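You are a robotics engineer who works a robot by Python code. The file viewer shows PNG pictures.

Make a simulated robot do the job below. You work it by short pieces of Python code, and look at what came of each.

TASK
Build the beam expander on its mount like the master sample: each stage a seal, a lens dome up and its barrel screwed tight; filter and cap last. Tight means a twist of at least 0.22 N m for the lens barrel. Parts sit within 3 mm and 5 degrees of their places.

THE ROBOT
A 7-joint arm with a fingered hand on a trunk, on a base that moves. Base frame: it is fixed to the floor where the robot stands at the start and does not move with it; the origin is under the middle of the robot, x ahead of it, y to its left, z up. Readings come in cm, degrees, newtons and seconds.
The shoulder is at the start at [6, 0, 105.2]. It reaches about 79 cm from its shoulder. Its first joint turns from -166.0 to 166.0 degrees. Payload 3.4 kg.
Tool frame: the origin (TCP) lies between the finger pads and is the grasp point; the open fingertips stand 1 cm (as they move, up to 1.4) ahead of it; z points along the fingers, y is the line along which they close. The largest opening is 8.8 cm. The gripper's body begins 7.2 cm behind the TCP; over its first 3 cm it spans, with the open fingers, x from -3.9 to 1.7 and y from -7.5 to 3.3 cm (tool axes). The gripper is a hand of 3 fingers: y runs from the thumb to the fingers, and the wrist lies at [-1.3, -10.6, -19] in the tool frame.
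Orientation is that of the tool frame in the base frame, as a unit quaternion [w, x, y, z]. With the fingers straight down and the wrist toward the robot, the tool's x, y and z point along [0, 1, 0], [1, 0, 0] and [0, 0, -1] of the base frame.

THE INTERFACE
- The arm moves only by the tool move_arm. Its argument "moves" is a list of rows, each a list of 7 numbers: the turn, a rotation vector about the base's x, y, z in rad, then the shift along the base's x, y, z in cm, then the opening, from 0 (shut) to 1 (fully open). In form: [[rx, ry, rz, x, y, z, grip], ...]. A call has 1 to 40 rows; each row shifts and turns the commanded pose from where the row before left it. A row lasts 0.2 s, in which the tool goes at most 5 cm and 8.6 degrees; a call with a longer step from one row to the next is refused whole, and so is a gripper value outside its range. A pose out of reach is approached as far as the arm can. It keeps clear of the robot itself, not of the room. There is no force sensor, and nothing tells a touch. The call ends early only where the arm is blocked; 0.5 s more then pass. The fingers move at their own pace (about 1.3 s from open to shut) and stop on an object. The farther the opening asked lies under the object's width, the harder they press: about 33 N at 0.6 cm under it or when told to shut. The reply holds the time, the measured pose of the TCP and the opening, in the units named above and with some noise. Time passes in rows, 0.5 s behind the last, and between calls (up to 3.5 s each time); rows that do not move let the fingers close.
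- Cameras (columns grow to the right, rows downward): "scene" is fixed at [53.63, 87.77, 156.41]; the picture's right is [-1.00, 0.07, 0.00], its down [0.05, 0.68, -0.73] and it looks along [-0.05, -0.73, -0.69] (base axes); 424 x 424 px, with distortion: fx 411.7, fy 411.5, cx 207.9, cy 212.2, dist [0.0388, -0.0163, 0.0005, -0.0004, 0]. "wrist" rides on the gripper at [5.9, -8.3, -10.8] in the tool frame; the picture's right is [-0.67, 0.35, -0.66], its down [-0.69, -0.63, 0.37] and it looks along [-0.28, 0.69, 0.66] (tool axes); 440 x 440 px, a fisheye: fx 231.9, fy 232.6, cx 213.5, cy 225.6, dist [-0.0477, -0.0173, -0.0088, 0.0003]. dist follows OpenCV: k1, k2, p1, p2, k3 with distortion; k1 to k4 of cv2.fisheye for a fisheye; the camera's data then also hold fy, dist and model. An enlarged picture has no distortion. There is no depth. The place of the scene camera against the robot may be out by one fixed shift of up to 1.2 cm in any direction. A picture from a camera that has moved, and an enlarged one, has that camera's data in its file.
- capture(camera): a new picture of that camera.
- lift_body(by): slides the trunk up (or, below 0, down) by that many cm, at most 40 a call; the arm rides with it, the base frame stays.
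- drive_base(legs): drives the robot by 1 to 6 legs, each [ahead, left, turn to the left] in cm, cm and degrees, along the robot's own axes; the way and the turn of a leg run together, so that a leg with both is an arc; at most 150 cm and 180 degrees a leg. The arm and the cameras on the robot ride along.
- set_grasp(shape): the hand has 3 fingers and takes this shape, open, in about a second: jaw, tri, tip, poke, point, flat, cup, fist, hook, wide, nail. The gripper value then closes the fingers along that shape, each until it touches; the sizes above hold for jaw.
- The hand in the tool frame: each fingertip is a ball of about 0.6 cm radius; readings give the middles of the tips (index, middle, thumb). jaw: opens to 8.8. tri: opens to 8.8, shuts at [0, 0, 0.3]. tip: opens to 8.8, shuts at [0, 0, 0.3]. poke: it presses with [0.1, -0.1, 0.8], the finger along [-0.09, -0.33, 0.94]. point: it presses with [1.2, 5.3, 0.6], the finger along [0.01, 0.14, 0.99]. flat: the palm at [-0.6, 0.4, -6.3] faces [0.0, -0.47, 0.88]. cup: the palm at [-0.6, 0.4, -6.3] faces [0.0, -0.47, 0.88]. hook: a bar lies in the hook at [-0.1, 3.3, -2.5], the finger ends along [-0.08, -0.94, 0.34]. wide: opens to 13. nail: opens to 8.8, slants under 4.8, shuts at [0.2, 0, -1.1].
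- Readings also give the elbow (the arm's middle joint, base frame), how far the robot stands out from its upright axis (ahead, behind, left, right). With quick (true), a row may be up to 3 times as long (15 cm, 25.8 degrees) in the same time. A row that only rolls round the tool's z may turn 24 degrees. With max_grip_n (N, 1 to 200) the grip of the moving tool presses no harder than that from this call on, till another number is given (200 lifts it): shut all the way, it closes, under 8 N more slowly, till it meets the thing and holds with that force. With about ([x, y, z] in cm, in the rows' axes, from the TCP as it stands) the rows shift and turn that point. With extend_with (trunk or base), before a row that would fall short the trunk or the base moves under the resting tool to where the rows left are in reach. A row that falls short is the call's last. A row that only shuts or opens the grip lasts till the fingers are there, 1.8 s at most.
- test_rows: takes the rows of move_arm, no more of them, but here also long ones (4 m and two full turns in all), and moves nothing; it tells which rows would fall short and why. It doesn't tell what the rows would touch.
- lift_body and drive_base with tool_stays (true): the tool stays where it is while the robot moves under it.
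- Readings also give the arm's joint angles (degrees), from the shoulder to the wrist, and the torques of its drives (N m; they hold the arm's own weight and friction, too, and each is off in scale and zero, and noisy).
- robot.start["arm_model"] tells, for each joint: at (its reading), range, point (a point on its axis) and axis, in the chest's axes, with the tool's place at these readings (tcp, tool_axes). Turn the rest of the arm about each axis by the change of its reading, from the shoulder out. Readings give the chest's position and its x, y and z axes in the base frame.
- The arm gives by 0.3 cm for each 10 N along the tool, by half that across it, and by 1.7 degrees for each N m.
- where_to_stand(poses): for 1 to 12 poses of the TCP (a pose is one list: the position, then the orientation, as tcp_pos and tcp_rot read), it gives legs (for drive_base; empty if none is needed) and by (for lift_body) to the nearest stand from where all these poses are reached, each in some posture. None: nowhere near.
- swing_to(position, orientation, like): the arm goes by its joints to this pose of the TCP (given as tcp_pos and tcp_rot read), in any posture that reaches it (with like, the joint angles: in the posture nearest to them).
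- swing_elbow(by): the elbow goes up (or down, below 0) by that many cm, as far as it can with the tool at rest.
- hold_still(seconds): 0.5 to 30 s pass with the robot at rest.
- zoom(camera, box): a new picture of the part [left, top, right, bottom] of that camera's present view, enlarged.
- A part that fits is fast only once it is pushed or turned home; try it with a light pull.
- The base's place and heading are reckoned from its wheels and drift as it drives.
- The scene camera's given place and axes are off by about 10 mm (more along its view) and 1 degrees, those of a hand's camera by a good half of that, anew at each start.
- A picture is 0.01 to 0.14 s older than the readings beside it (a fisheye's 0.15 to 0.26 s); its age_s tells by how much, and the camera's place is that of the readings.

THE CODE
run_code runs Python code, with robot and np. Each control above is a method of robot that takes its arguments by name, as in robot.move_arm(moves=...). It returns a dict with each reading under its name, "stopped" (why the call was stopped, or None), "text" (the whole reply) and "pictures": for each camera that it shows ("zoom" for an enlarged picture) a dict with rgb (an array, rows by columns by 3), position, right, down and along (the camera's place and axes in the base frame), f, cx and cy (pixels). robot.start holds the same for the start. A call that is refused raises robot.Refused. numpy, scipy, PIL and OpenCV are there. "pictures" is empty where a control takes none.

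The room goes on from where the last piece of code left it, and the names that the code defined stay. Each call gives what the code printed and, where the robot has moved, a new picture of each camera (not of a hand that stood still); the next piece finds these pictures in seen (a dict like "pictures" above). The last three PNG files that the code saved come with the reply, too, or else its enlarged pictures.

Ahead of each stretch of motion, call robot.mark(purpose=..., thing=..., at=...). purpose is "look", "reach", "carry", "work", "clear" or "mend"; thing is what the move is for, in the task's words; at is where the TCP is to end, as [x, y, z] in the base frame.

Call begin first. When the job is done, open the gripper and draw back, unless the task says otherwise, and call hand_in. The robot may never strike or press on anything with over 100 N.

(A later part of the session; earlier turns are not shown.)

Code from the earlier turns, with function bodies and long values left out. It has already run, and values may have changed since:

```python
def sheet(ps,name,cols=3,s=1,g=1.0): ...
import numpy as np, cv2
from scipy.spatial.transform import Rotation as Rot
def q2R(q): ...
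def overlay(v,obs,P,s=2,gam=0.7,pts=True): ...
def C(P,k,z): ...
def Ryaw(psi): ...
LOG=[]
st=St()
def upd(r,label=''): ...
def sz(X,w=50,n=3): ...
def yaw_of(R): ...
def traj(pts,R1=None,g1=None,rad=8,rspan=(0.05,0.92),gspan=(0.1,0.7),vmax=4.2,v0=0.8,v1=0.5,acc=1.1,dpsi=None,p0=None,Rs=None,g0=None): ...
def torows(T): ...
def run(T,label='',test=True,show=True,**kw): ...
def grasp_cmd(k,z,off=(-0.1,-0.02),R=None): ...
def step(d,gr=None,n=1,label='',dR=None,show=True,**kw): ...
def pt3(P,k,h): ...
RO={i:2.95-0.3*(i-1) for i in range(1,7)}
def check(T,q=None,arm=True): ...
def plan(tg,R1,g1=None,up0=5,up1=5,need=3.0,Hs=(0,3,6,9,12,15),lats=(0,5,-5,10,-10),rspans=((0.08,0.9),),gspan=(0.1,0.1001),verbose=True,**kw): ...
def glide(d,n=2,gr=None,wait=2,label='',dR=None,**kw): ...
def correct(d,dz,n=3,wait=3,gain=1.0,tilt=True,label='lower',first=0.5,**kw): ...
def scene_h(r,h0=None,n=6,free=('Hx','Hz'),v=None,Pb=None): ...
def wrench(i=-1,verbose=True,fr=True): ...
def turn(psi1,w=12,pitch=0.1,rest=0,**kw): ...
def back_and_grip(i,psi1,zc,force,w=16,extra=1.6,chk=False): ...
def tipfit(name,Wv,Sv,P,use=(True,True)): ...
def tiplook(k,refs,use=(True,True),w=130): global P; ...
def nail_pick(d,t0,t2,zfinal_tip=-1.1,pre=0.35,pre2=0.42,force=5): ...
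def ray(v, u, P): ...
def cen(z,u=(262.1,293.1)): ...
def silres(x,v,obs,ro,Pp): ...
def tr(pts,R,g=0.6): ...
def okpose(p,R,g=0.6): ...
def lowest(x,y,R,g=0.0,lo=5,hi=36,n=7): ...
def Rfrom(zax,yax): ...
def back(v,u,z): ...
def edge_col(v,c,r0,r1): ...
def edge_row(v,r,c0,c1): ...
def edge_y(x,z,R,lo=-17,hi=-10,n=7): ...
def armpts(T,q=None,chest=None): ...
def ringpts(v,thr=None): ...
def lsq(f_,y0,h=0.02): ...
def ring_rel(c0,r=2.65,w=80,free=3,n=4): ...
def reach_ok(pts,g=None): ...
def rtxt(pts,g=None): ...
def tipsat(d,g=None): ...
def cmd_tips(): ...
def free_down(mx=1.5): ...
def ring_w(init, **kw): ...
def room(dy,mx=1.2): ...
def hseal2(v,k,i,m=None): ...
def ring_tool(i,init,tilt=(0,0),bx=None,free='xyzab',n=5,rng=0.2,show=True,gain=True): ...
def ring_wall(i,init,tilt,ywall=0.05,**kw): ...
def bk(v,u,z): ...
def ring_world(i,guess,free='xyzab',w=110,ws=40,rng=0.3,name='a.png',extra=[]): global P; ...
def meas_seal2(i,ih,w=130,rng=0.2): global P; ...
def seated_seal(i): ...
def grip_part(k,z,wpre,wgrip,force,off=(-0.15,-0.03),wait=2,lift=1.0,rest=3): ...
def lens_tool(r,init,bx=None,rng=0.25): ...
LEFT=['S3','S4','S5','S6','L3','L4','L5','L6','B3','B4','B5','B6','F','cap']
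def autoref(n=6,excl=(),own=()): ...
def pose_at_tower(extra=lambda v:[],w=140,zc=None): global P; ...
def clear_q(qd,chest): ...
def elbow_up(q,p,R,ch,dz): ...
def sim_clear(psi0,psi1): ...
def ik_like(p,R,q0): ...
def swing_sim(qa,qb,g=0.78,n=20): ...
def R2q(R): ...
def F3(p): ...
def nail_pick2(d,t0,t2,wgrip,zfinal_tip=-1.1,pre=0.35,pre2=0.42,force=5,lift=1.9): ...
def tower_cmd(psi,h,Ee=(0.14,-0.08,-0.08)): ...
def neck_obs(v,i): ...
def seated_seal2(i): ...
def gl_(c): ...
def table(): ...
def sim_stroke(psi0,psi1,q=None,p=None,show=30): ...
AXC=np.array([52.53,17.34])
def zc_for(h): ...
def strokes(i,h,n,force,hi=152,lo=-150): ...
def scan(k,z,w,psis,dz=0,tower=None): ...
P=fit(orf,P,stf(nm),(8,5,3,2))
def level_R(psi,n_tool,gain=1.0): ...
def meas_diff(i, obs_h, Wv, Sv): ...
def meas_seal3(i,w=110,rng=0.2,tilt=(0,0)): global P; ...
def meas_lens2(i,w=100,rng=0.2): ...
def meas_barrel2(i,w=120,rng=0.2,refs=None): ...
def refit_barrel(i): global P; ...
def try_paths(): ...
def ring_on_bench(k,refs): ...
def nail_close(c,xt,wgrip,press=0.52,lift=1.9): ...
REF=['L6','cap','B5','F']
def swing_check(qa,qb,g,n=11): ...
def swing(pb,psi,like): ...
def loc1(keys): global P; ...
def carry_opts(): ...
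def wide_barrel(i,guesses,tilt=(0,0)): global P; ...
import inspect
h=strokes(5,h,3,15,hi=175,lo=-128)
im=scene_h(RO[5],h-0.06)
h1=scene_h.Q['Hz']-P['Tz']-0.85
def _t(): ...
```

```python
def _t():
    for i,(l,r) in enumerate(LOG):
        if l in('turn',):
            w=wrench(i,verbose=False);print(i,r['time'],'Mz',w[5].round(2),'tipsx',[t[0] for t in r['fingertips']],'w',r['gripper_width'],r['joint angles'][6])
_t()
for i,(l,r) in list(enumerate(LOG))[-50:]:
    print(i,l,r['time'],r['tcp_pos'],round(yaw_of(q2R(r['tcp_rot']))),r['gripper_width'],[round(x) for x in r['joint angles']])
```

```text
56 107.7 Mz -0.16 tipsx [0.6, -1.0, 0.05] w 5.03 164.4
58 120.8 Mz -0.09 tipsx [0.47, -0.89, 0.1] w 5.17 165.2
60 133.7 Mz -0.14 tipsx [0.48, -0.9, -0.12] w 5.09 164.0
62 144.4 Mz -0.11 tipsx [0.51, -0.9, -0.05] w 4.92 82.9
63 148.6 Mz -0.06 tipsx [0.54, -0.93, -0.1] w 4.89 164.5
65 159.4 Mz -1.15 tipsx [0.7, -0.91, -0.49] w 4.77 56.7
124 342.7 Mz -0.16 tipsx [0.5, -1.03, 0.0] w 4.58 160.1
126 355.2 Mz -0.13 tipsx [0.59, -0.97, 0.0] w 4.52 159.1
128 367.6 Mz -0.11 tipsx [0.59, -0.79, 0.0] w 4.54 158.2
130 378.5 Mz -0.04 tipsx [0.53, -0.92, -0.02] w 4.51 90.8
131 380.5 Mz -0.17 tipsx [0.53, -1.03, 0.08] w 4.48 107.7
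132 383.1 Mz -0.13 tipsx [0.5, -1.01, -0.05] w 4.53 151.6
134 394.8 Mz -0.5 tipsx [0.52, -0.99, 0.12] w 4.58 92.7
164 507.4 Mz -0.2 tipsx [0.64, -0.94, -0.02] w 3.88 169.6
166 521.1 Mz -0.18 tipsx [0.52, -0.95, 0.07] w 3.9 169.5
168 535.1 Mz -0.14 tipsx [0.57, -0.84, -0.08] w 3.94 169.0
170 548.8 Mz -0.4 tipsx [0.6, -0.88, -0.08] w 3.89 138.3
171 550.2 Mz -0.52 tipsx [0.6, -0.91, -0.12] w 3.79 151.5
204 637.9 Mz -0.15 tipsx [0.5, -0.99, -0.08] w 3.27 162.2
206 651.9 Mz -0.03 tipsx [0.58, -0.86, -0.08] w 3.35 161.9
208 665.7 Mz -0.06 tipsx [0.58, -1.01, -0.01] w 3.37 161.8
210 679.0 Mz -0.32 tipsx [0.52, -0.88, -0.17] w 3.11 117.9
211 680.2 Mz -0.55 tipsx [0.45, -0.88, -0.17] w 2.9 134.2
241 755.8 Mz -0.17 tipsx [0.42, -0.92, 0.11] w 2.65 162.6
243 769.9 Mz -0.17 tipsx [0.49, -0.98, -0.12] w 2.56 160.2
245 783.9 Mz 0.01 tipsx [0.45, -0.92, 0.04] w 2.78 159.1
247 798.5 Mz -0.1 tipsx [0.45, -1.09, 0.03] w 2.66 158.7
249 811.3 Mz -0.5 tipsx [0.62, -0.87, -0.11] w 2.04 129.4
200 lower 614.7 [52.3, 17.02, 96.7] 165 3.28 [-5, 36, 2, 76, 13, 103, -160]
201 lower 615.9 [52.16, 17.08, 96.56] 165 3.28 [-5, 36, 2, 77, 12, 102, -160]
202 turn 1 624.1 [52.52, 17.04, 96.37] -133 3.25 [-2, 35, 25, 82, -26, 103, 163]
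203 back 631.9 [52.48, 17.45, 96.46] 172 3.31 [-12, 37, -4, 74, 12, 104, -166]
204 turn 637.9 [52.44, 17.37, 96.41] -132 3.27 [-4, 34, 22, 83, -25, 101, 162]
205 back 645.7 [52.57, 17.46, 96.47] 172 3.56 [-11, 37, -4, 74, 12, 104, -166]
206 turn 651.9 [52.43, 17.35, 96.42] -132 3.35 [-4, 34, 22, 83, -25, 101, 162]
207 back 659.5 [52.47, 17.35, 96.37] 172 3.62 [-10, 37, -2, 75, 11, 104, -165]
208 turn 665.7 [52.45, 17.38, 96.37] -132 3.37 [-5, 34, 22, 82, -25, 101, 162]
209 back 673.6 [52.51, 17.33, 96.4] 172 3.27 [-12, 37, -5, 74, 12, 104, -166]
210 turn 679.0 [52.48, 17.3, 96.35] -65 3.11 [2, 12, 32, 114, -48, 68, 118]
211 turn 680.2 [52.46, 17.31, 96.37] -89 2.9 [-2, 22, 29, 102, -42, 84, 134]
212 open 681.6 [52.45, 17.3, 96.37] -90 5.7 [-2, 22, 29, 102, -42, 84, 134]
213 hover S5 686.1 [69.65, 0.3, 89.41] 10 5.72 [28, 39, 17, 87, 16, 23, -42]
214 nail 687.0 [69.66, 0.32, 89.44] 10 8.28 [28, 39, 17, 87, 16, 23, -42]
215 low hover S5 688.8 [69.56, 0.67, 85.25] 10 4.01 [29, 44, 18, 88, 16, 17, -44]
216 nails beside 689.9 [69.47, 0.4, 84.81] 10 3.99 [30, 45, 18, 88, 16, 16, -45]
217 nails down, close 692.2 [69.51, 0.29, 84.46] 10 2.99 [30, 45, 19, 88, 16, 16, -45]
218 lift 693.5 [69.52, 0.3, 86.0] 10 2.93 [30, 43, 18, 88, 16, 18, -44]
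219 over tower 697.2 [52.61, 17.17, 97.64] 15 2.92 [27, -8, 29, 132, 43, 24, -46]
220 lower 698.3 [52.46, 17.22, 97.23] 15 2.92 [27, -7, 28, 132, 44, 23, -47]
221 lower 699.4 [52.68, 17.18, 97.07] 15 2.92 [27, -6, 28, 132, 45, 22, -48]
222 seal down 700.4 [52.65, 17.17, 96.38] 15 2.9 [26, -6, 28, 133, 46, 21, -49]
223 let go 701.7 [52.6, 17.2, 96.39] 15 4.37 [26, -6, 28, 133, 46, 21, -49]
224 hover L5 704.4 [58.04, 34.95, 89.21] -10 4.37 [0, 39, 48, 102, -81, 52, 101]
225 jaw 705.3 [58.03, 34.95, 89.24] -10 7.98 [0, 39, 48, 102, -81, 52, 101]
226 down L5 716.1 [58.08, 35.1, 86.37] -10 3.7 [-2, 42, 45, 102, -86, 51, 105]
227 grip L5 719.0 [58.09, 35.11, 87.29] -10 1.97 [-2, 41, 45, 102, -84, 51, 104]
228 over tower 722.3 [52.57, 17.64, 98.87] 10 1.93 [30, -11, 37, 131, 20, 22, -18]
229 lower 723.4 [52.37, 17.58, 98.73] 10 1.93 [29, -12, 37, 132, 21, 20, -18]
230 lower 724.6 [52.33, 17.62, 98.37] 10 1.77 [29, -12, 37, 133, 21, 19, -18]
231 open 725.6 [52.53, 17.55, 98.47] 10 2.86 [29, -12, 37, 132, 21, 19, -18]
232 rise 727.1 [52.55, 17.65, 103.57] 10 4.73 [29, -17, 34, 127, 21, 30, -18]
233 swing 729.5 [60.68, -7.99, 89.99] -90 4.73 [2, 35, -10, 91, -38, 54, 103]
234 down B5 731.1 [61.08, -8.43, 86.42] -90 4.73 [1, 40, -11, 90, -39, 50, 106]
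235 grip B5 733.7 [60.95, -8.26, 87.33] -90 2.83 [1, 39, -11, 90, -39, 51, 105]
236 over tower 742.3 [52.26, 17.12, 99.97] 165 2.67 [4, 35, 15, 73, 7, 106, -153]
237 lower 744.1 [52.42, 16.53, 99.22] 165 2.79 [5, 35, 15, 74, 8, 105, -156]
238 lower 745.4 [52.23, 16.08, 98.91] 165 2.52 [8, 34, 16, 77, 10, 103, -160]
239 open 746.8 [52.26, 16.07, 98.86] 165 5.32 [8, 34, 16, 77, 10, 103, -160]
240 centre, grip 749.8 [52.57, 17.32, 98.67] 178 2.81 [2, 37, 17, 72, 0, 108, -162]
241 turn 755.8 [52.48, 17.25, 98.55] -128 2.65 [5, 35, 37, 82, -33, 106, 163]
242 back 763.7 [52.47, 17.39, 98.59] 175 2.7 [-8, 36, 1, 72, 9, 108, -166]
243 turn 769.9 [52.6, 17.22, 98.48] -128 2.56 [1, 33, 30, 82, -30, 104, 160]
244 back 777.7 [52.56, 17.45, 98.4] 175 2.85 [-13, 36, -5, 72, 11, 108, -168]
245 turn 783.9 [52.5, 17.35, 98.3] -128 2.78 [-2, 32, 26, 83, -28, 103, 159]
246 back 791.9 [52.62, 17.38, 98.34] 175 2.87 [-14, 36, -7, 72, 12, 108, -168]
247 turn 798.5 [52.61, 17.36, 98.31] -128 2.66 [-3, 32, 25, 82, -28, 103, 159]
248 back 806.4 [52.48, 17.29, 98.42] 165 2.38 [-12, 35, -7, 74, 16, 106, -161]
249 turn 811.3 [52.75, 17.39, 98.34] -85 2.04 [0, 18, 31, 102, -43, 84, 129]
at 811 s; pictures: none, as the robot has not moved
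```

```python
P['Tz']+=2.15;st.stage=6;st.tower=P['Tz']+0.85;print(P['Tz'],P['Tx'],P['Ty'],LEFT,REF)
scan('S6',85.0,3.4,[0,15,25,35,45,60])
def _t():
    sv=st.held;st.held=0;g0=st.g;st.g=5.1/8.8
    for psi in (20,30,40):
        T=plan(C(P,'S6',89.5),Ryaw(psi),g1=5.1/8.8,up0=4,up1=5,Hs=(0,3,6,9,12),need=3)
        print(psi,robot.test_rows(moves=torows(T[:40]))['text'][:200])
    st.held=sv;st.g=g0
_t()
```

```text
98.87471426311447 52.569799725501056 17.436818375151635 ['S6', 'L6', 'B6', 'F', 'cap'] ['cap', 'L6', 'F']
S6 0 0.0 [ 56.  38.  15.  99.  45.  23. -84.] {'master': 0.5, 'tower': 24.9, 'wall': 15.4, 'reach': 42.5, 'j6': 23.4, 'elz': 123.7}
S6 15 0.0 [ 53.  41.  10.  92.  46.  37. -96.] {'master': 3.5, 'tower': 27.7, 'wall': 15.3, 'reach': 44.9, 'j6': 37.3, 'elz': 122.5}
S6 25 0.0 [  51.   45.    7.   86.   44.   46. -102.] {'master': 5.4, 'tower': 29.5, 'wall': 15.4, 'reach': 46.7, 'j6': 46.1, 'elz': 121.3}
S6 35 0.0 [  50.   48.    6.   79.   41.   55. -107.] {'master': 7.3, 'tower': 29.0, 'wall': 15.5, 'reach': 48.5, 'j6': 54.6, 'elz': 120.0}
S6 45 0.0 [  49.   52.    5.   72.   38.   63. -111.] {'master': 7.7, 'tower': 28.5, 'wall': 15.9, 'reach': 50.4, 'j6': 62.8, 'elz': 118.5}
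S6 60 0.0 [  48.   59.    5.   60.   33.   75. -118.] {'master': 6.7, 'tower': 28.0, 'wall': 16.5, 'reach': 53.0, 'j6': 75.1, 'elz': 115.7}
plan rows 19 H,lat,rs (9, 0, (0.08, 0.9)) {'master': 4.6, 'tower': 7.5, 'wall': 14.5, 'reach': 46.5, 'j6': 41.9, 'elz': 123.8} {'master': (11, 2), 'wall': (16, 6), 'tower': (3, 2)} [ 42.  37.  -5.  88.  51.  50. -98.]
20 every row is in reach
fingertips at the last pose, as now bent (base frame): [[58.2, -16.7, 89.1], [58.7, -18.3, 89.2], [54.9, -18.8, 89.3]]
plan rows 20 H,lat,rs (9, 0, (0.08, 0.9)) {'master': 4.8, 'tower': 7.5, 'wall': 14.8, 'reach': 48.3, 'j6': 42.9, 'elz': 122.6} {'master': (12, 2), 'wall': (17, 6), 'tower': (3, 2)} [  40.   41.   -8.   82.   51.   59. -105.]
30 every row is in reach
fingertips at the last pose, as now bent (base frame): [[58.0, -16.5, 89.1], [58.7, -17.9, 89.2], [55.1, -19.1, 89.3]]
plan rows 21 H,lat,rs (6, 5, (0.08, 0.9)) {'master': 4.4, 'tower': 4.1, 'wall': 14.3, 'reach': 49.8, 'j6': 38.4, 'elz': 121.1} {'master': (12, 2), 'wall': (13, 6), 'tower': (2, 2)} [  52.   45.    9.   75.   35.   62. -104.]
40 every row is in reach
fingertips at the last pose, as now bent (base frame): [[57.7, -16.3, 89.1], [58.7, -17.6, 89.2], [55.3, -19.4, 89.3]]
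at 811 s; pictures: scene, wrist
```

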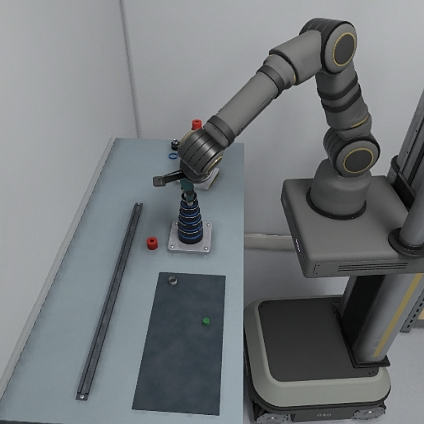

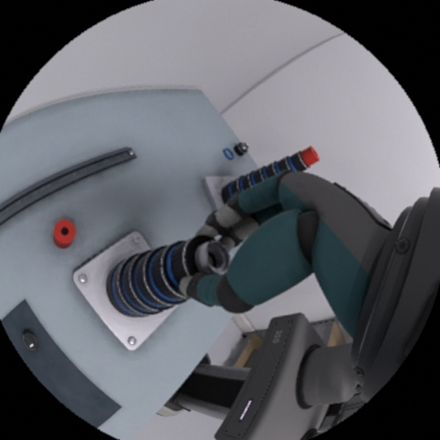

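```python
robot.mark(purpose='clear',thing='lens barrel 5',at=F3(st.cp+[0,0,4]))
run([(st.cp,st.cR,5.1/8.8)],'open',test=False,show=False,max_grip_n=20);st.held=0
T=plan(C(P,'S6',89.5),Ryaw(35),g1=5.1/8.8,up0=4,up1=5,Hs=(9,10.5,12),need=5)
assert plan.clear>4
robot.mark(purpose='reach',thing='seal 6',at=F3(C(P,'S6',89.5)))
r=run(T,'hover S6');st.psi=35
print(clear_q(np.degrees(st.q),st.chest))
r=robot.set_grasp(shape='nail');upd(r,'nail');st.g=1.0;print(r['time'],st.w)
```

```text
plan rows 21 H,lat,rs (10.5, 0, (0.08, 0.9)) {'master': 5.9, 'tower': 7.8, 'wall': 14.9, 'reach': 49.4, 'j6': 46.1, 'elz': 121.8} {'master': (13, 2), 'wall': (16, 6), 'tower': (3, 2)} [  40.   43.   -9.   79.   49.   63. -107.]
hover S6 t 818.6 tcp [ 56.59 -17.95  89.66] err [-0.1   0.08  0.16] rot err [-0.15  0.21 -0.44] w 5.11 tips [[0.48, 3.09, 0.3], [-0.92, 3.23, 0.42], [0.03, -3.26, 0.24]] q [41.5, 42.8, -6.7, 78.7, 47.7, 62.0, -105.6] tq [0.09, -8.48, -0.91, -4.8, 0.35, 0.11, -0.01]
(array([13.5, 12.1, 11.7, 12.4, 13.6, 15.4, 20.3]), array([ 48.8, -25.1, 108.7]), array([ 37. , -11.4, 119.6]), array([ 30.1,  -3.8, 121.9]))
819.5 8.82
at 819 s; pictures: scene, wrist
```

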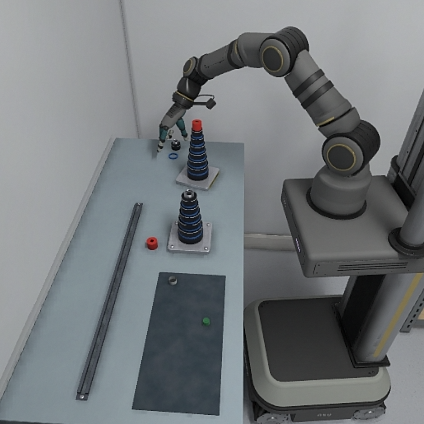

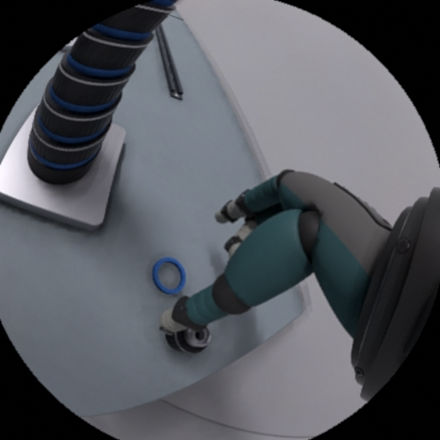

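```python
Vr,orf=loc1(['S6'])
im=overlay(Vr['S6'],orf,P,2)
tg=grasp_cmd('S6',85.25,off=(0.09,-0.03));print(tg,tg-st.cp)
sheet([im],'a.png',1)
```

```text
n 112 med|r| 0.16 out 10%
tool [ 56.675 -17.879  89.663] true-cmd [-0.018  0.147  0.163] sd {'n156_t0': 0.012241956210322433, 'n156_t1': 0.0025371703758378956, 'n156_t2': 0.019521207421044892}
[ 56.787 -18.229  85.087] [ 0.094 -0.203 -4.413]
at 819 s; pictures: a.png
```

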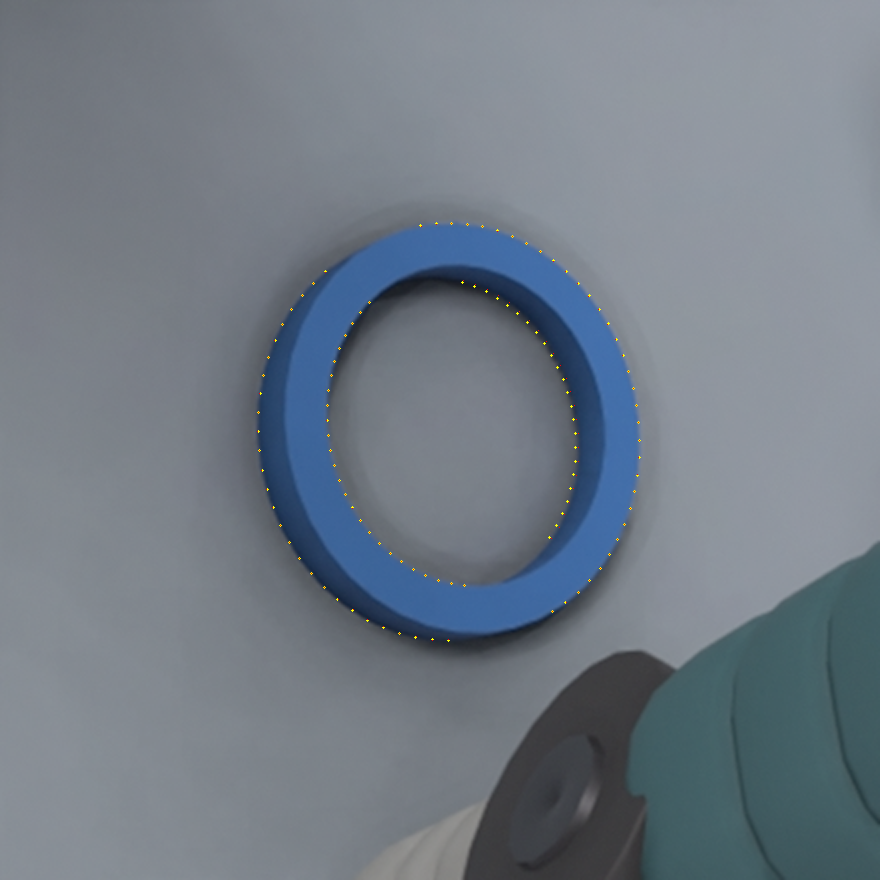

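```python
for i in list(range(214,224)):
    l,r=LOG[i];print(i,l,r['tcp_pos'],r['gripper_width'],r['fingertips'])
for i,(l,r) in enumerate(LOG):
    if 'low hover' in l or 'beside' in l: print(i,l,r['tcp_pos'],r['gripper_width'],r['fingertips'])
```

```text
214 nail [69.66, 0.32, 89.44] 8.28 [[0.02, 4.92, 0.15], [-0.84, -0.29, -3.8], [0.04, -5.03, 0.13]]
215 low hover S5 [69.56, 0.67, 85.25] 4.01 [[0.07, 2.63, -1.12], [-0.71, -0.44, -3.92], [0.05, -2.56, -1.2]]
216 nails beside [69.47, 0.4, 84.81] 3.99 [[0.12, 2.46, -1.04], [-0.71, -0.44, -3.92], [0.05, -2.56, -1.2]]
217 nails down, close [69.51, 0.29, 84.46] 2.99 [[0.1, 2.0, -1.13], [-0.69, -0.36, -4.59], [0.11, -2.16, -1.22]]
218 lift [69.52, 0.3, 86.0] 2.93 [[0.1, 2.0, -1.13], [-0.68, -0.18, -4.71], [0.11, -2.16, -1.22]]
219 over tower [52.61, 17.17, 97.64] 2.92 [[0.1, 2.0, -1.13], [-0.68, -0.18, -4.71], [0.06, -2.14, -1.19]]
220 lower [52.46, 17.22, 97.23] 2.92 [[0.1, 2.0, -1.13], [-0.68, -0.18, -4.71], [0.06, -2.14, -1.19]]
221 lower [52.68, 17.18, 97.07] 2.92 [[0.1, 2.0, -1.13], [-0.68, -0.18, -4.71], [0.06, -2.14, -1.19]]
222 seal down [52.65, 17.17, 96.38] 2.9 [[0.1, 2.0, -1.13], [-0.68, -0.18, -4.71], [0.06, -2.14, -1.19]]
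223 let go [52.6, 17.2, 96.39] 4.37 [[0.04, 2.72, -1.09], [-0.69, -0.25, -4.04], [0.03, -2.83, -1.15]]
69 low hover S2 [45.78, -19.83, 86.16] 5.43 [[-0.08, 2.84, -0.67], [-0.62, -0.29, -4.57], [0.15, -2.78, -0.85]]
70 low hover S2 [45.53, -19.94, 85.82] 5.43 [[0.03, 3.35, -0.75], [-0.76, -0.25, -3.9], [0.0, -3.28, -0.8]]
138 low hover S3 [75.85, 27.76, 85.7] 4.68 [[0.07, 2.89, -1.12], [-0.68, -0.27, -3.93], [0.02, -2.94, -1.12]]
175 low hover S4 [56.43, 6.02, 85.84] 4.34 [[0.2, 2.65, -1.0], [-0.86, -0.31, -3.95], [0.01, -2.82, -1.06]]
215 low hover S5 [69.56, 0.67, 85.25] 4.01 [[0.07, 2.63, -1.12], [-0.71, -0.44, -3.92], [0.05, -2.56, -1.2]]
216 nails beside [69.47, 0.4, 84.81] 3.99 [[0.12, 2.46, -1.04], [-0.71, -0.44, -3.92], [0.05, -2.56, -1.2]]
at 819 s; pictures: none, as the robot has not moved
```

```python
tg[2]=85.15
robot.mark(purpose='reach',thing='seal 6',at=F3(tg))
T=traj([tg+[0,0,1.5],tg],g1=3.35/8.8,gspan=(-0.1,0.0),rad=1.0,vmax=1.0,v0=0.4,v1=0.2,acc=0.3)
run(T+[T[-1]],'low hover S6',test=False,max_grip_n=20)
d,t0,t2=tiplook('S6',['S6','B6'],w=80)
```

```text
low hover S6 t 821.7 tcp [ 56.8  -18.16  85.11] err [ 0.01  0.07 -0.04] rot err [-0.15  0.21 -0.44] w 3.39 tips [[0.11, 2.09, -1.09], [-0.66, -0.32, -3.99], [0.11, -2.35, -1.17]] q [42.7, 48.4, -5.2, 78.2, 49.3, 58.2, -109.6] tq [0.27, -8.82, -0.83, -4.91, 0.3, 0.22, 0.0]
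n 138 med|r| 0.24 out 13%
tool [ 56.745 -18.162  85.111] true-cmd [-0.042  0.066 -0.039]
tips in tool [ 0.112  2.157 -1.165] [ 0.118 -2.392 -1.233]
tips z 86.27 86.36 shift [0.096 0.119 0.   ] in tool [ 0.043  0.147 -0.   ]
at 822 s; pictures: scene, wrist, a.png
```

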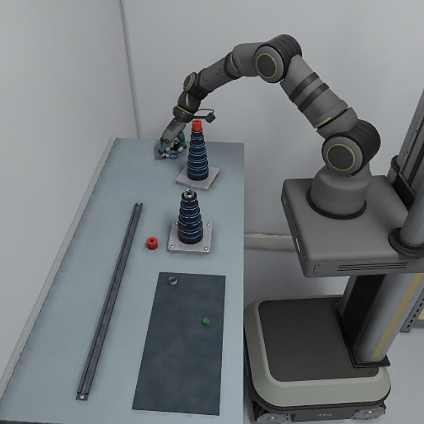

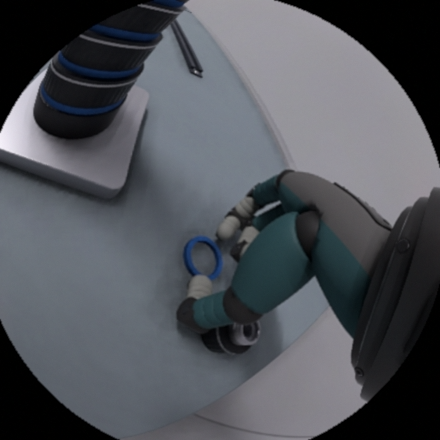

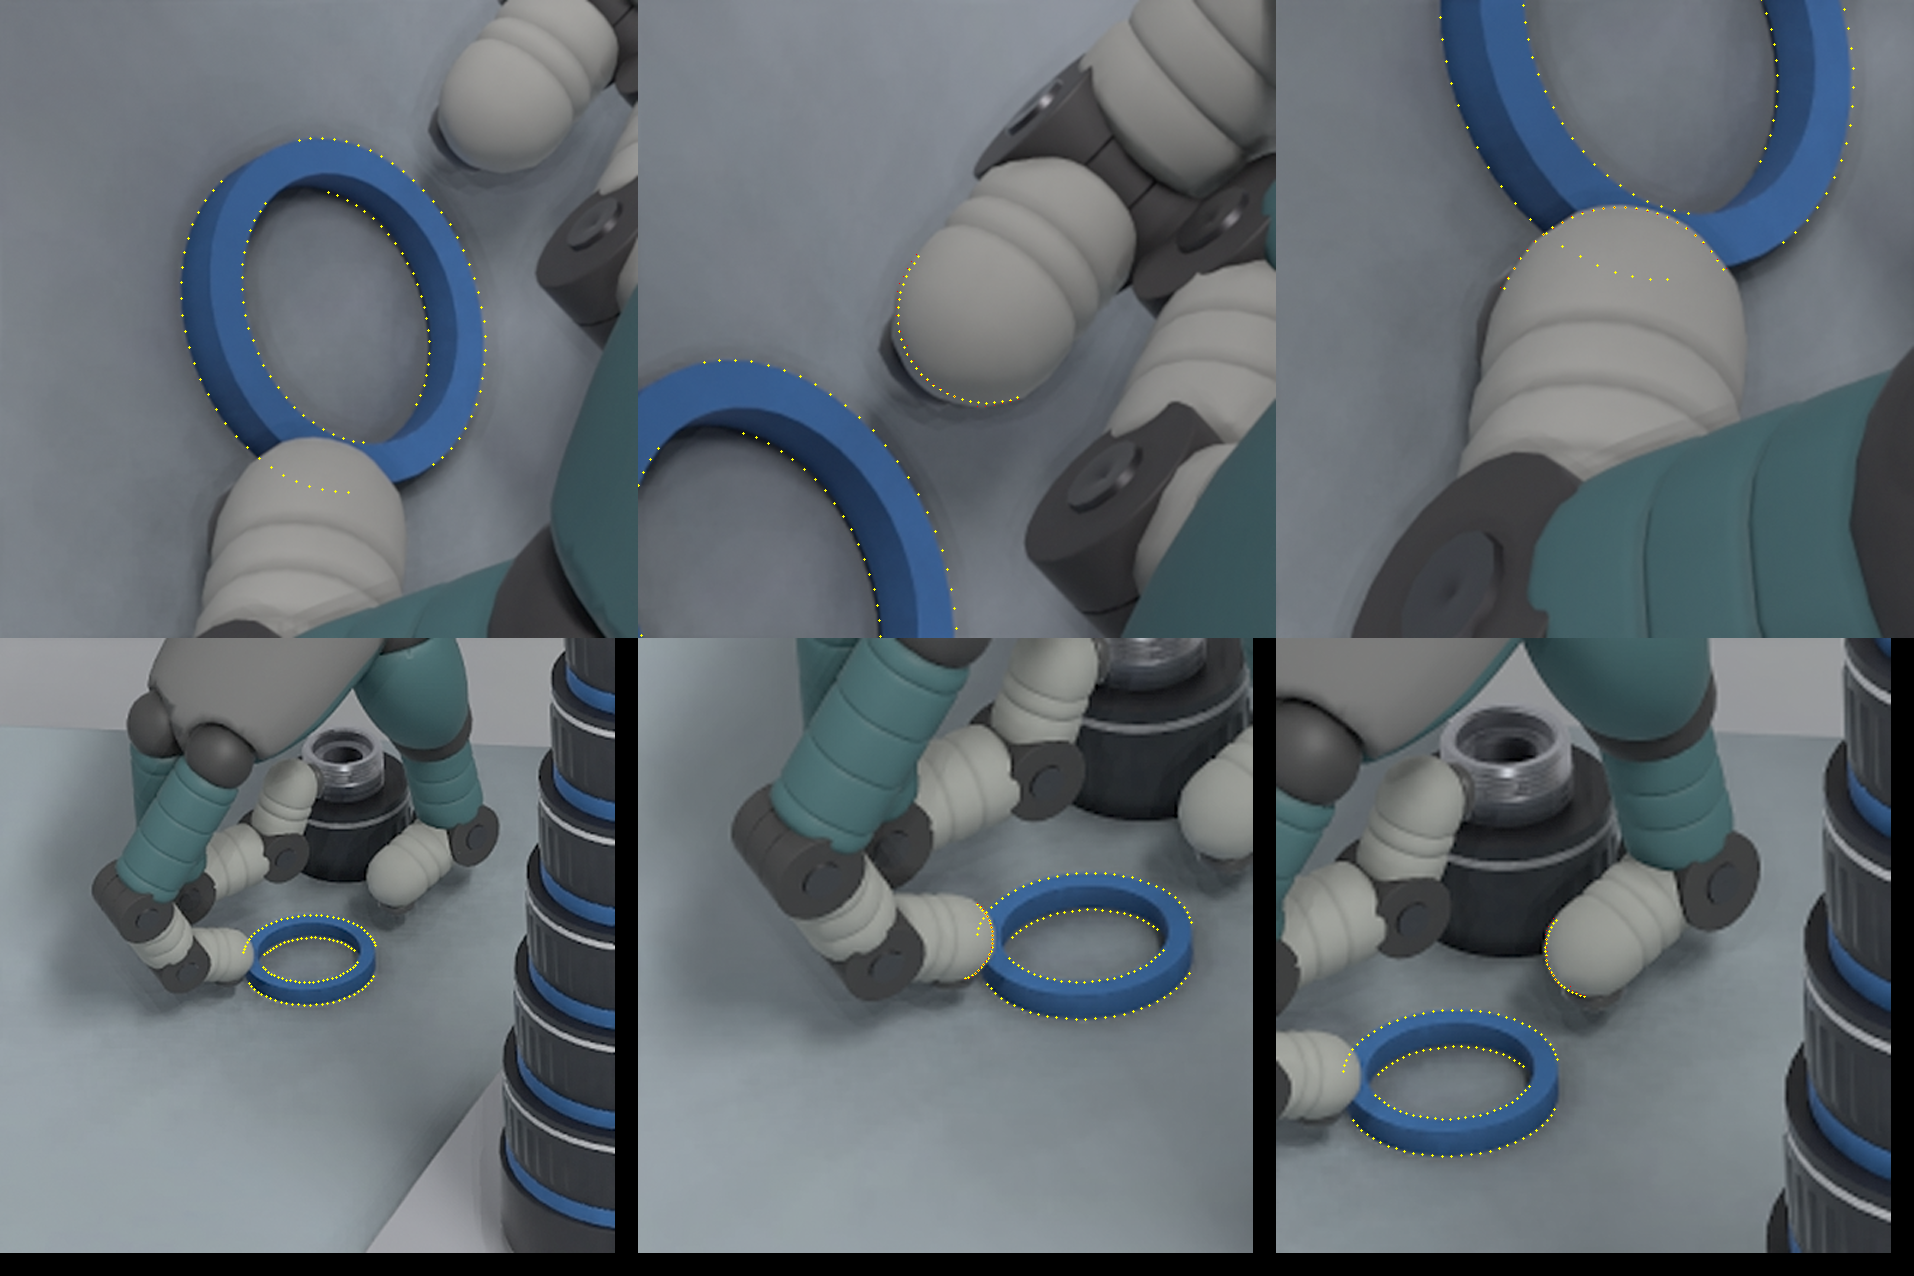

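```python
robot.mark(purpose='reach',thing='seal 6',at=F3(st.cp+[0.08,0.1,-0.34]))
glide([d[0]*0.85,d[1]*0.85,-0.34],n=2,wait=1,label='nails beside')
c=ring_on_bench('S6',['S6','B6'])
c2=ring_tool(6,c,free='xy',rng=0)
print(c,c2)
```

```text
nails beside t 822.6 tcp [ 56.86 -18.18  84.88] err [-0.01 -0.05  0.07] rot err [-0.15  0.21 -0.44] w 3.39 tips [[0.12, 2.28, -1.14], [-0.72, -0.28, -3.85], [0.11, -2.35, -1.17]] q [42.6, 49.0, -5.0, 77.9, 49.4, 57.8, -109.6] tq [0.47, -8.26, -0.75, -5.15, 0.37, 0.15, -0.04]
n 132 med|r| 0.16 out 15%
tool [ 56.953 -18.118  84.888] true-cmd [0.085 0.01  0.078]
ring in tool [ 0.224 -0.162 -0.171]
ring bottom centre in tool [ 0.224 -0.166 -0.171] tilt 0 0 -y wall middle [ 0.224 -1.466 -0.371] sd [0.003, 0.003]
[ 0.224 -0.162 -0.171] [ 0.224 -0.166 -0.171]
at 823 s; pictures: scene, wrist, a.png
```

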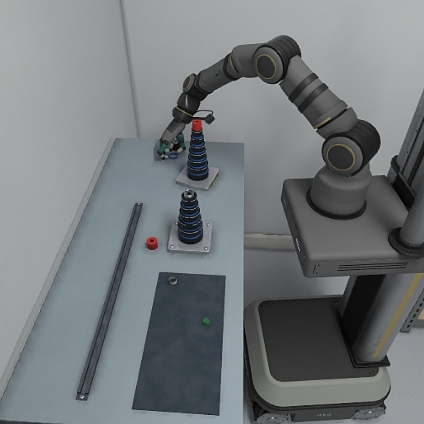

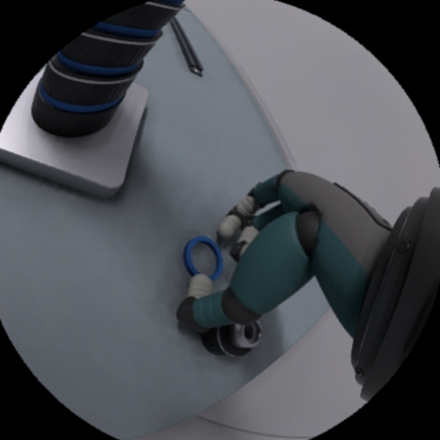

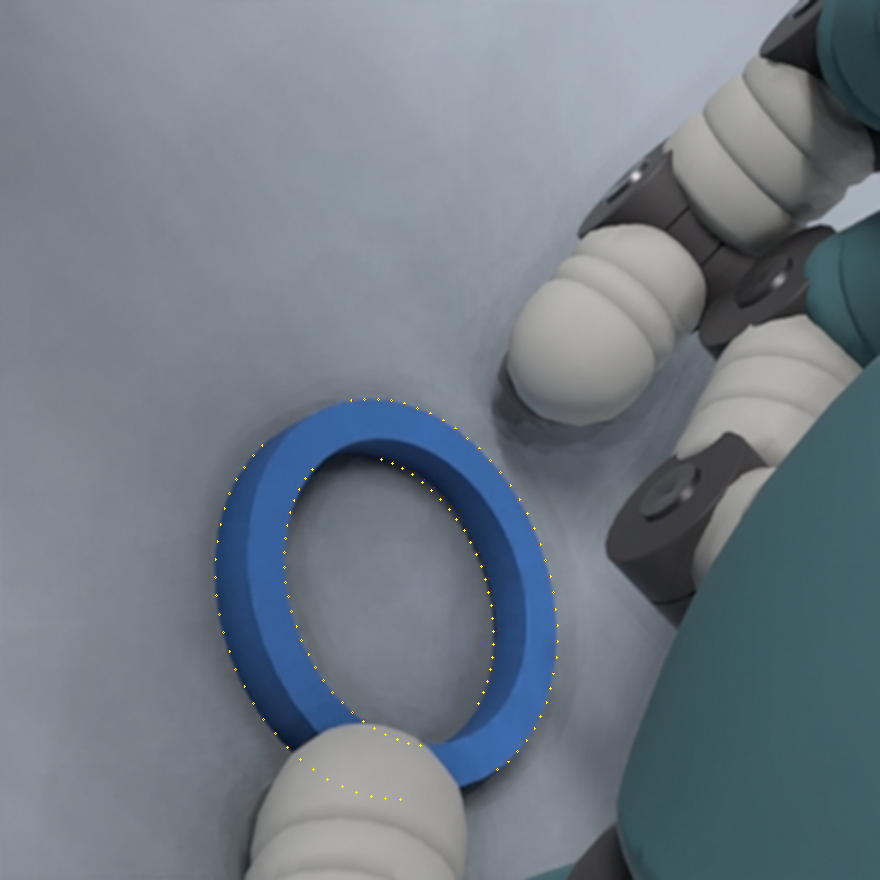

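```python
robot.mark(purpose='reach',thing='seal 6',at=F3(st.cp+[0,0,-0.65]))
nail_close(c,0.10,2*RO[6]-0.95)
c3=ring_tool(6,(0.1,-0.05,-0.45),n=3);print(ring_tool.n)
```

```text
nails down, close t 824.5 tcp [ 56.68 -18.1   84.45] err [-0.   -0.02  0.29] rot err [-0.1   0.05 -0.44] w 2.52 tips [[0.16, 1.81, -1.09], [-0.64, -0.33, -4.45], [0.14, -1.91, -1.22]] q [42.9, 49.2, -4.8, 78.3, 49.7, 57.4, -110.3] tq [0.57, -6.73, -1.29, -2.97, -0.34, -0.16, -0.09]
255 nails down, close excess [ 0.15  1.79 -0.61  1.4  -0.67 -0.4  -0.09] F [-0.6 -0.7 -4.5] M [-0.095  0.062  0.032] sd [0.41 0.37 0.43 0.07 0.07 0.06]
lift t 825.8 tcp [ 56.7  -18.17  86.05] err [ 0.02 -0.09 -0.01] rot err [-0.15  0.21 -0.44] w 2.28 tips [[0.17, 1.66, -0.96], [-0.65, -0.26, -4.69], [0.11, -1.93, -1.1]] q [42.7, 47.2, -5.2, 78.3, 48.7, 58.8, -108.6] tq [0.23, -8.48, -1.03, -5.17, 0.33, 0.29, 0.06]
ring bottom centre in tool [ 0.024 -0.053 -0.288] tilt 14.52 1.9 -y wall middle [ 0.063 -1.359 -0.441] sd [0.015, 0.023, 0.027, 0.422, 0.384]
[ 0.246 -0.032 -0.969]
at 826 s; pictures: scene, wrist, a.png
```

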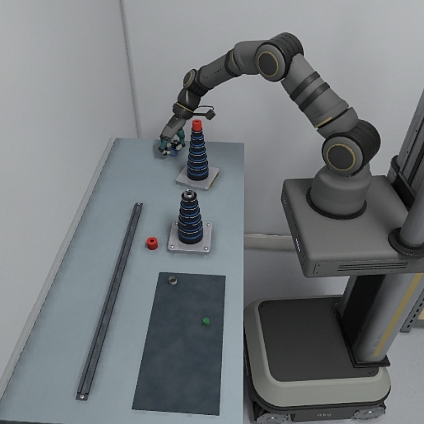

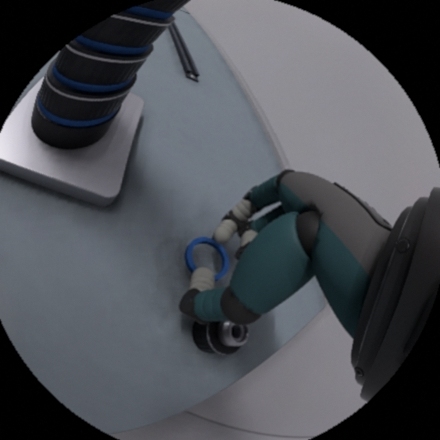

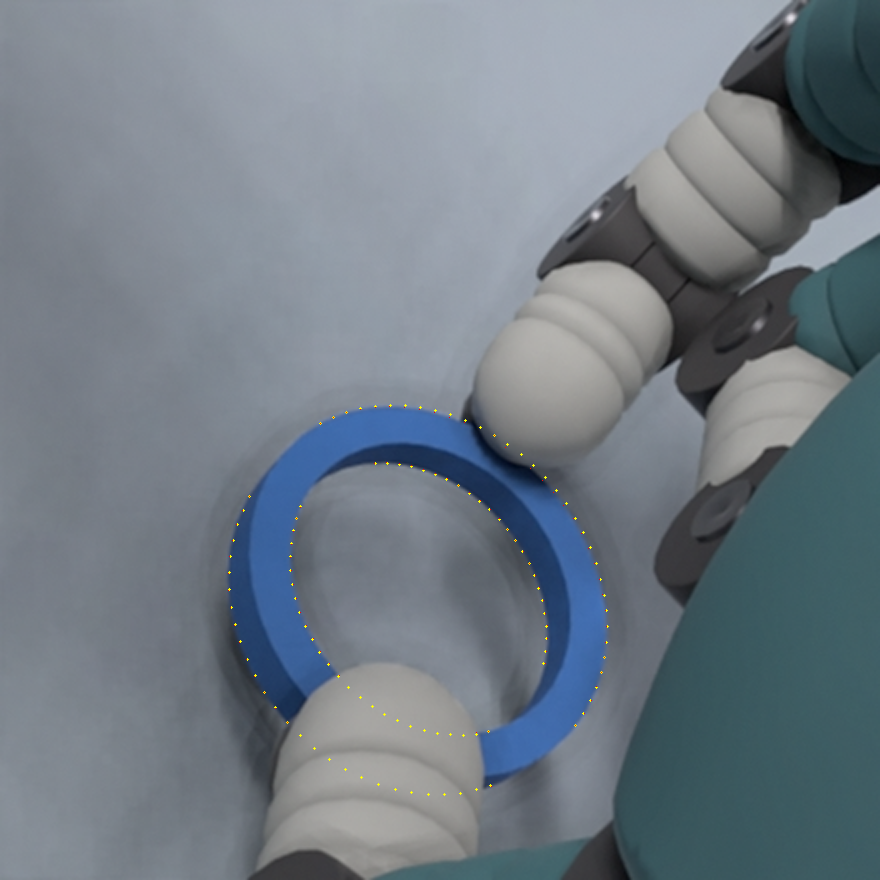

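```python
def _t():
    for i,(l,r) in enumerate(LOG):
        if l in('over tower','seal down'):
            R=q2R(r['tcp_rot']);psi=yaw_of(R);print(i,l,r['time'],round(psi),'tilt in tool',np.degrees(Rot.from_matrix(Ryaw(psi).T@R).as_rotvec()).round(1),r['gripper_width'],r['fingertips'][0],r['fingertips'][2])
_t()
v=sz(st.p+[0,0,0.4],24,6)
sheet([ring_tool.img,overlay(v,[],P,2)],'a.png',2)
st.inhand=c3.copy()
R1=level_R(15,ring_tool.n,1.0);print(np.degrees(Rot.from_matrix(Ryaw(15).T@R1).as_rotvec()))
tg=pt3(P,'T',0.85+0.6)-R1@st.inhand-np.array([0.05,0.13,0.0]);print(tg)
st.held=1.45
T=plan(tg,R1,up0=4,up1=2.5,Hs=(0,2,4,6),lats=(0,-4,-7,-10),need=4,vmax=3.2,acc=0.55,v0=0.4,v1=0.3)
for p,R,g_ in T: print(p.round(1),round(yaw_of(R)))
```

```text
29 seal down 48.0 15 tilt in tool [ 0.1 -0.1 -0. ] 5.02 [-0.08, 3.0, -0.86] [-0.01, -3.23, -0.94]
73 over tower 191.8 15 tilt in tool [-0.  -0.3  0. ] 0.02 [0.2, 0.24, -1.11] [0.2, -0.6, -1.25]
100 over tower 278.5 15 tilt in tool [ 0.  -0.2 -0. ] 3.92 [0.54, 2.68, 0.34] [-0.04, -2.54, 0.18]
103 seal down 282.4 15 tilt in tool [-0.7  6.9 -0. ] 3.94 [0.54, 2.68, 0.34] [-0.11, -2.6, 0.21]
142 over tower 425.0 15 tilt in tool [ 0.  -0.2 -0. ] 4.08 [-0.02, 2.69, -1.04] [0.07, -2.58, -1.21]
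152 over tower 465.7 15 tilt in tool [-0.2 -0.1  0. ] 2.96 [0.54, 1.89, 0.29] [0.05, -2.3, 0.21]
159 over tower 482.1 140 tilt in tool [ 0.2 -0.3 -0. ] 3.99 [0.5, 2.59, 0.35] [-0.04, -2.68, 0.13]
182 over tower 579.0 15 tilt in tool [-0.4  5.1 -0. ] 3.47 [0.12, 2.3, -1.08] [0.03, -2.36, -1.13]
185 seal down 582.4 15 tilt in tool [-0.7  6.9 -0. ] 3.49 [0.12, 2.3, -1.08] [0.03, -2.36, -1.13]
191 over tower 596.0 15 tilt in tool [0.2 0.  0. ] 2.51 [0.48, 1.6, 0.3] [-0.01, -1.91, 0.27]
199 over tower 612.7 165 tilt in tool [ 0.3 -0.2 -0. ] 3.3 [0.54, 2.0, 0.33] [0.04, -2.61, 0.22]
219 over tower 697.2 15 tilt in tool [-0.9  5.6 -0. ] 2.92 [0.1, 2.0, -1.13] [0.06, -2.14, -1.19]
222 seal down 700.4 15 tilt in tool [-1.2  6.  -0.1] 2.9 [0.1, 2.0, -1.13] [0.06, -2.14, -1.19]
228 over tower 722.3 10 tilt in tool [-0.1 -0.1  0. ] 1.93 [0.5, 1.35, 0.33] [-0.01, -1.59, 0.24]
236 over tower 742.3 165 tilt in tool [0.  0.2 0. ] 2.67 [0.63, 1.75, 0.33] [0.07, -1.84, 0.17]
[ 1.858 14.214  0.   ]
[ 52.55   17.364 100.038]
plan rows 22 H,lat,rs (6, -4, (0.08, 0.9)) {'master': 5.0, 'tower': 5.6, 'wall': 15.4, 'reach': 49.1, 'j6': 34.2, 'elz': 120.7} {'master': (9, 2), 'wall': (8, 6), 'tower': (16, 14)} [  8.  -6.   6. 126.  40.  34. -41.]
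[ 56.7 -18.1  86.7] 35
[ 56.7 -18.1  87.9] 35
[ 56.7 -18.1  89.7] 35
[ 56.7 -18.   91.9] 35
[ 56.7 -17.6  94.7] 34
[ 56.8 -16.5  97.7] 33
[ 57.  -14.9 100.3] 31
[ 57.2 -12.7 102.6] 30
[ 57.5 -10.2 104.4] 28
[ 57.8  -7.4 105.9] 26
[ 57.9  -4.5 107.1] 25
[ 57.7  -1.5 108. ] 23
[ 57.4   1.6 108.5] 21
[ 56.8   4.7 108.5] 20
[ 55.9   7.7 108.1] 18
[ 54.9  10.6 107.4] 17
[ 53.9  13.4 106.3] 16
[ 53.2  15.6 104.9] 15
[ 52.7  16.9 103.3] 15
[ 52.6  17.3 101.7] 15
[ 52.6  17.4 100.6] 15
[ 52.6  17.4 100. ] 15
at 826 s; pictures: a.png
```

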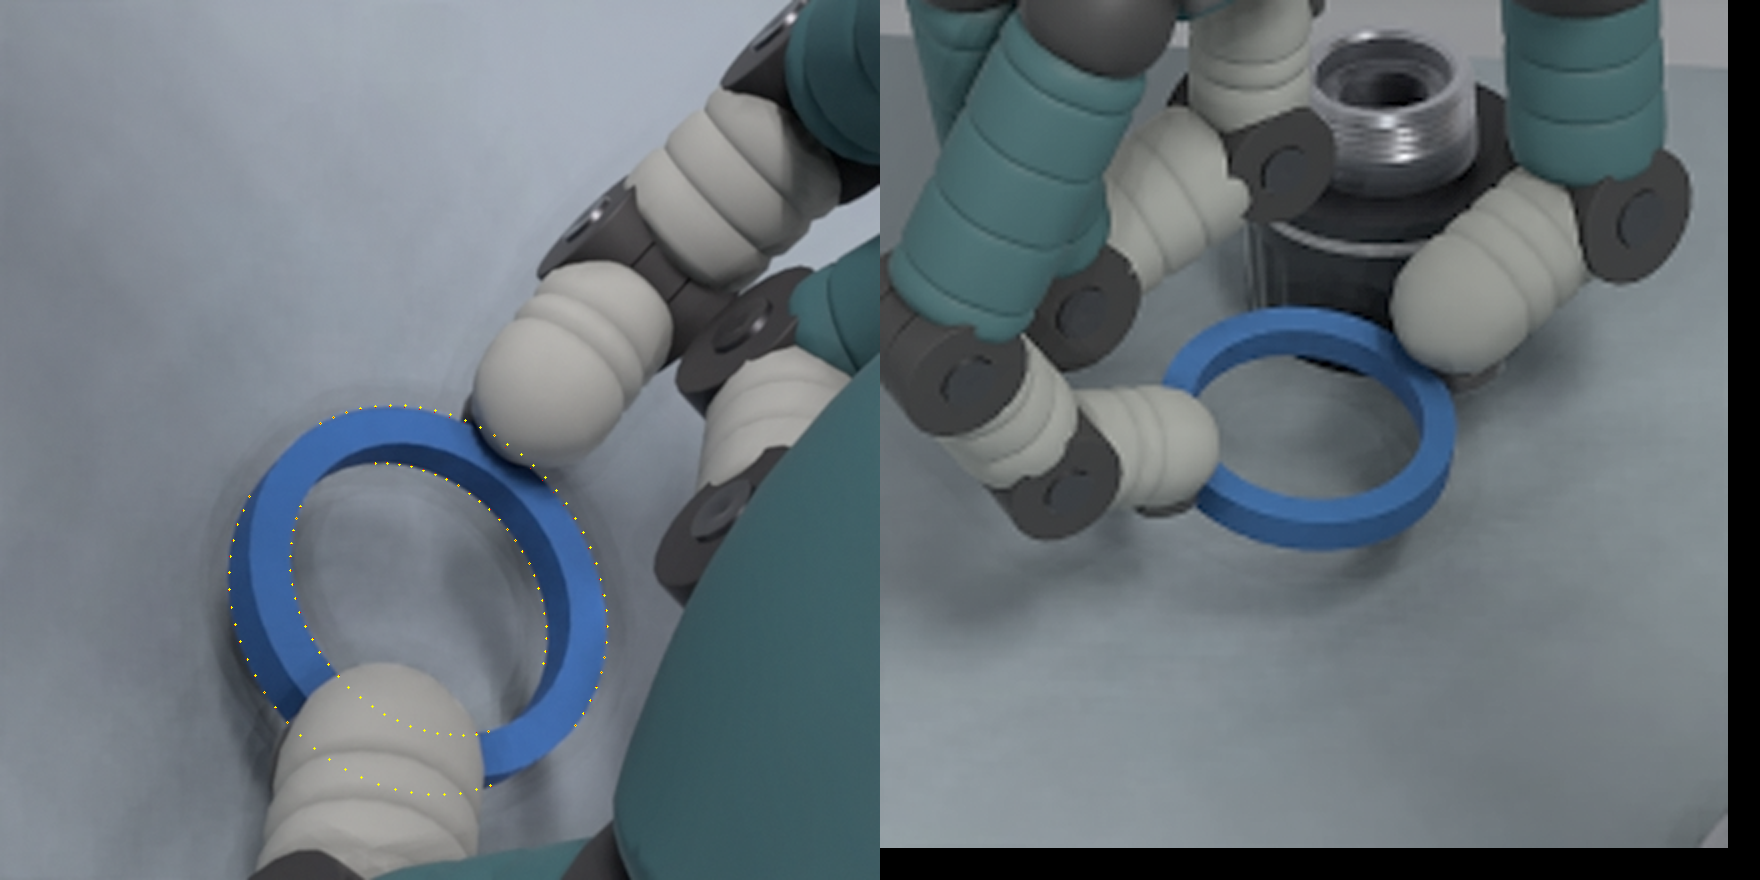

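```python
r=robot.hold_still(seconds=2);upd(r,'wait');print(r['time'],st.w,st.tips.tolist())
c4=ring_tool(6,c3,tilt=(14.5,1.9),n=3,rng=0);print(ring_tool.n)
```

```text
827.8 2.28 [[0.17, 1.66, -0.96], [-0.65, -0.26, -4.69], [0.11, -1.93, -1.1]]
ring bottom centre in tool [ 0.026 -0.057 -0.289] tilt 14.75 1.95 -y wall middle [ 0.065 -1.363 -0.441] sd [0.015, 0.022, 0.027, 0.408, 0.372]
[ 0.249 -0.033 -0.968]
at 828 s; pictures: scene, wrist, a.png
```

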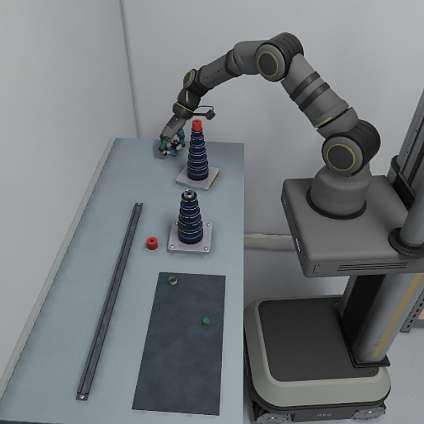

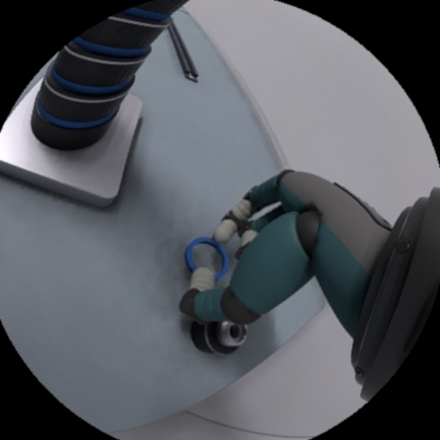

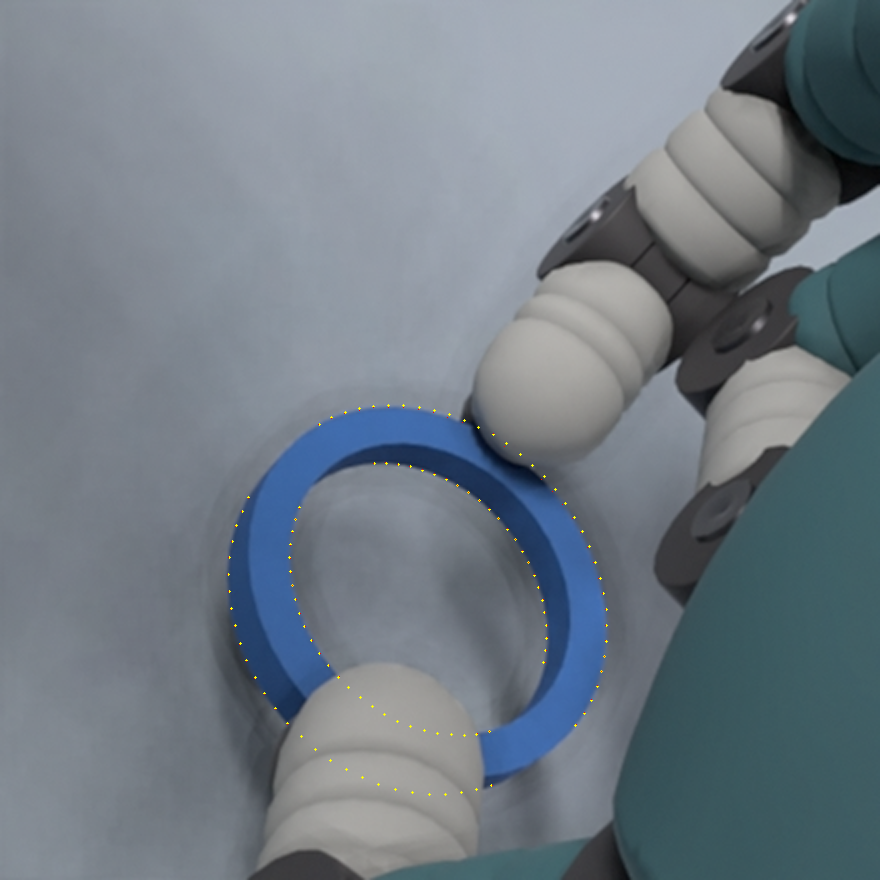

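```python
st.inhand=c4.copy()
R1=level_R(15,ring_tool.n,1.08)
tg=pt3(P,'T',0.85+0.6)-R1@st.inhand-np.array([0.05,0.13,0.0])
T=plan(tg,R1,up0=4,up1=2.5,Hs=(4,6),lats=(-4,-7),need=4.5,vmax=3.2,acc=0.55,v0=0.4,v1=0.3)
assert plan.clear>4
robot.mark(purpose='carry',thing='seal 6',at=F3(tg))
r=run(T+[T[-1]],'over tower');st.psi=15
REF=['cap','L6','F']
d,d2=meas_seal3(6,80)
```

```text
plan rows 22 H,lat,rs (6, -4, (0.08, 0.9)) {'master': 5.0, 'tower': 5.6, 'wall': 15.4, 'reach': 49.1, 'j6': 35.2, 'elz': 120.7} {'master': (9, 2), 'wall': (8, 6), 'tower': (16, 14)} [  8.  -5.   5. 126.  42.  35. -42.]
over tower t 832.6 tcp [ 52.64  17.34 100.09] err [ 0.09 -0.03  0.05] rot err [-0.21 -0.22  0.06] w 2.28 tips [[0.24, 1.78, -1.17], [-0.65, -0.26, -4.69], [0.18, -1.92, -1.12]] q [9.2, -5.1, 6.3, 125.9, 42.3, 35.4, -42.7] tq [0.33, -3.35, -0.96, -5.16, 0.28, -0.22, -0.07]
n 209 med|r| 0.12 out 0%
tool [ 52.617  17.436 100.31 ] true-cmd [0.066 0.066 0.272] tilt [-0.089 -0.107  0.123]
n 122 med|r| 0.62 out 22%
seal bottom from neck top [ 0.127 -0.031  0.695] tilt -2.24 3.29 in tool [-0.018  0.065 -0.122]
top barrel as seen here [ 0.008 -0.    -0.014]
differential [ 0.119 -0.031  0.709]
at 833 s; pictures: scene, wrist, a.png
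```

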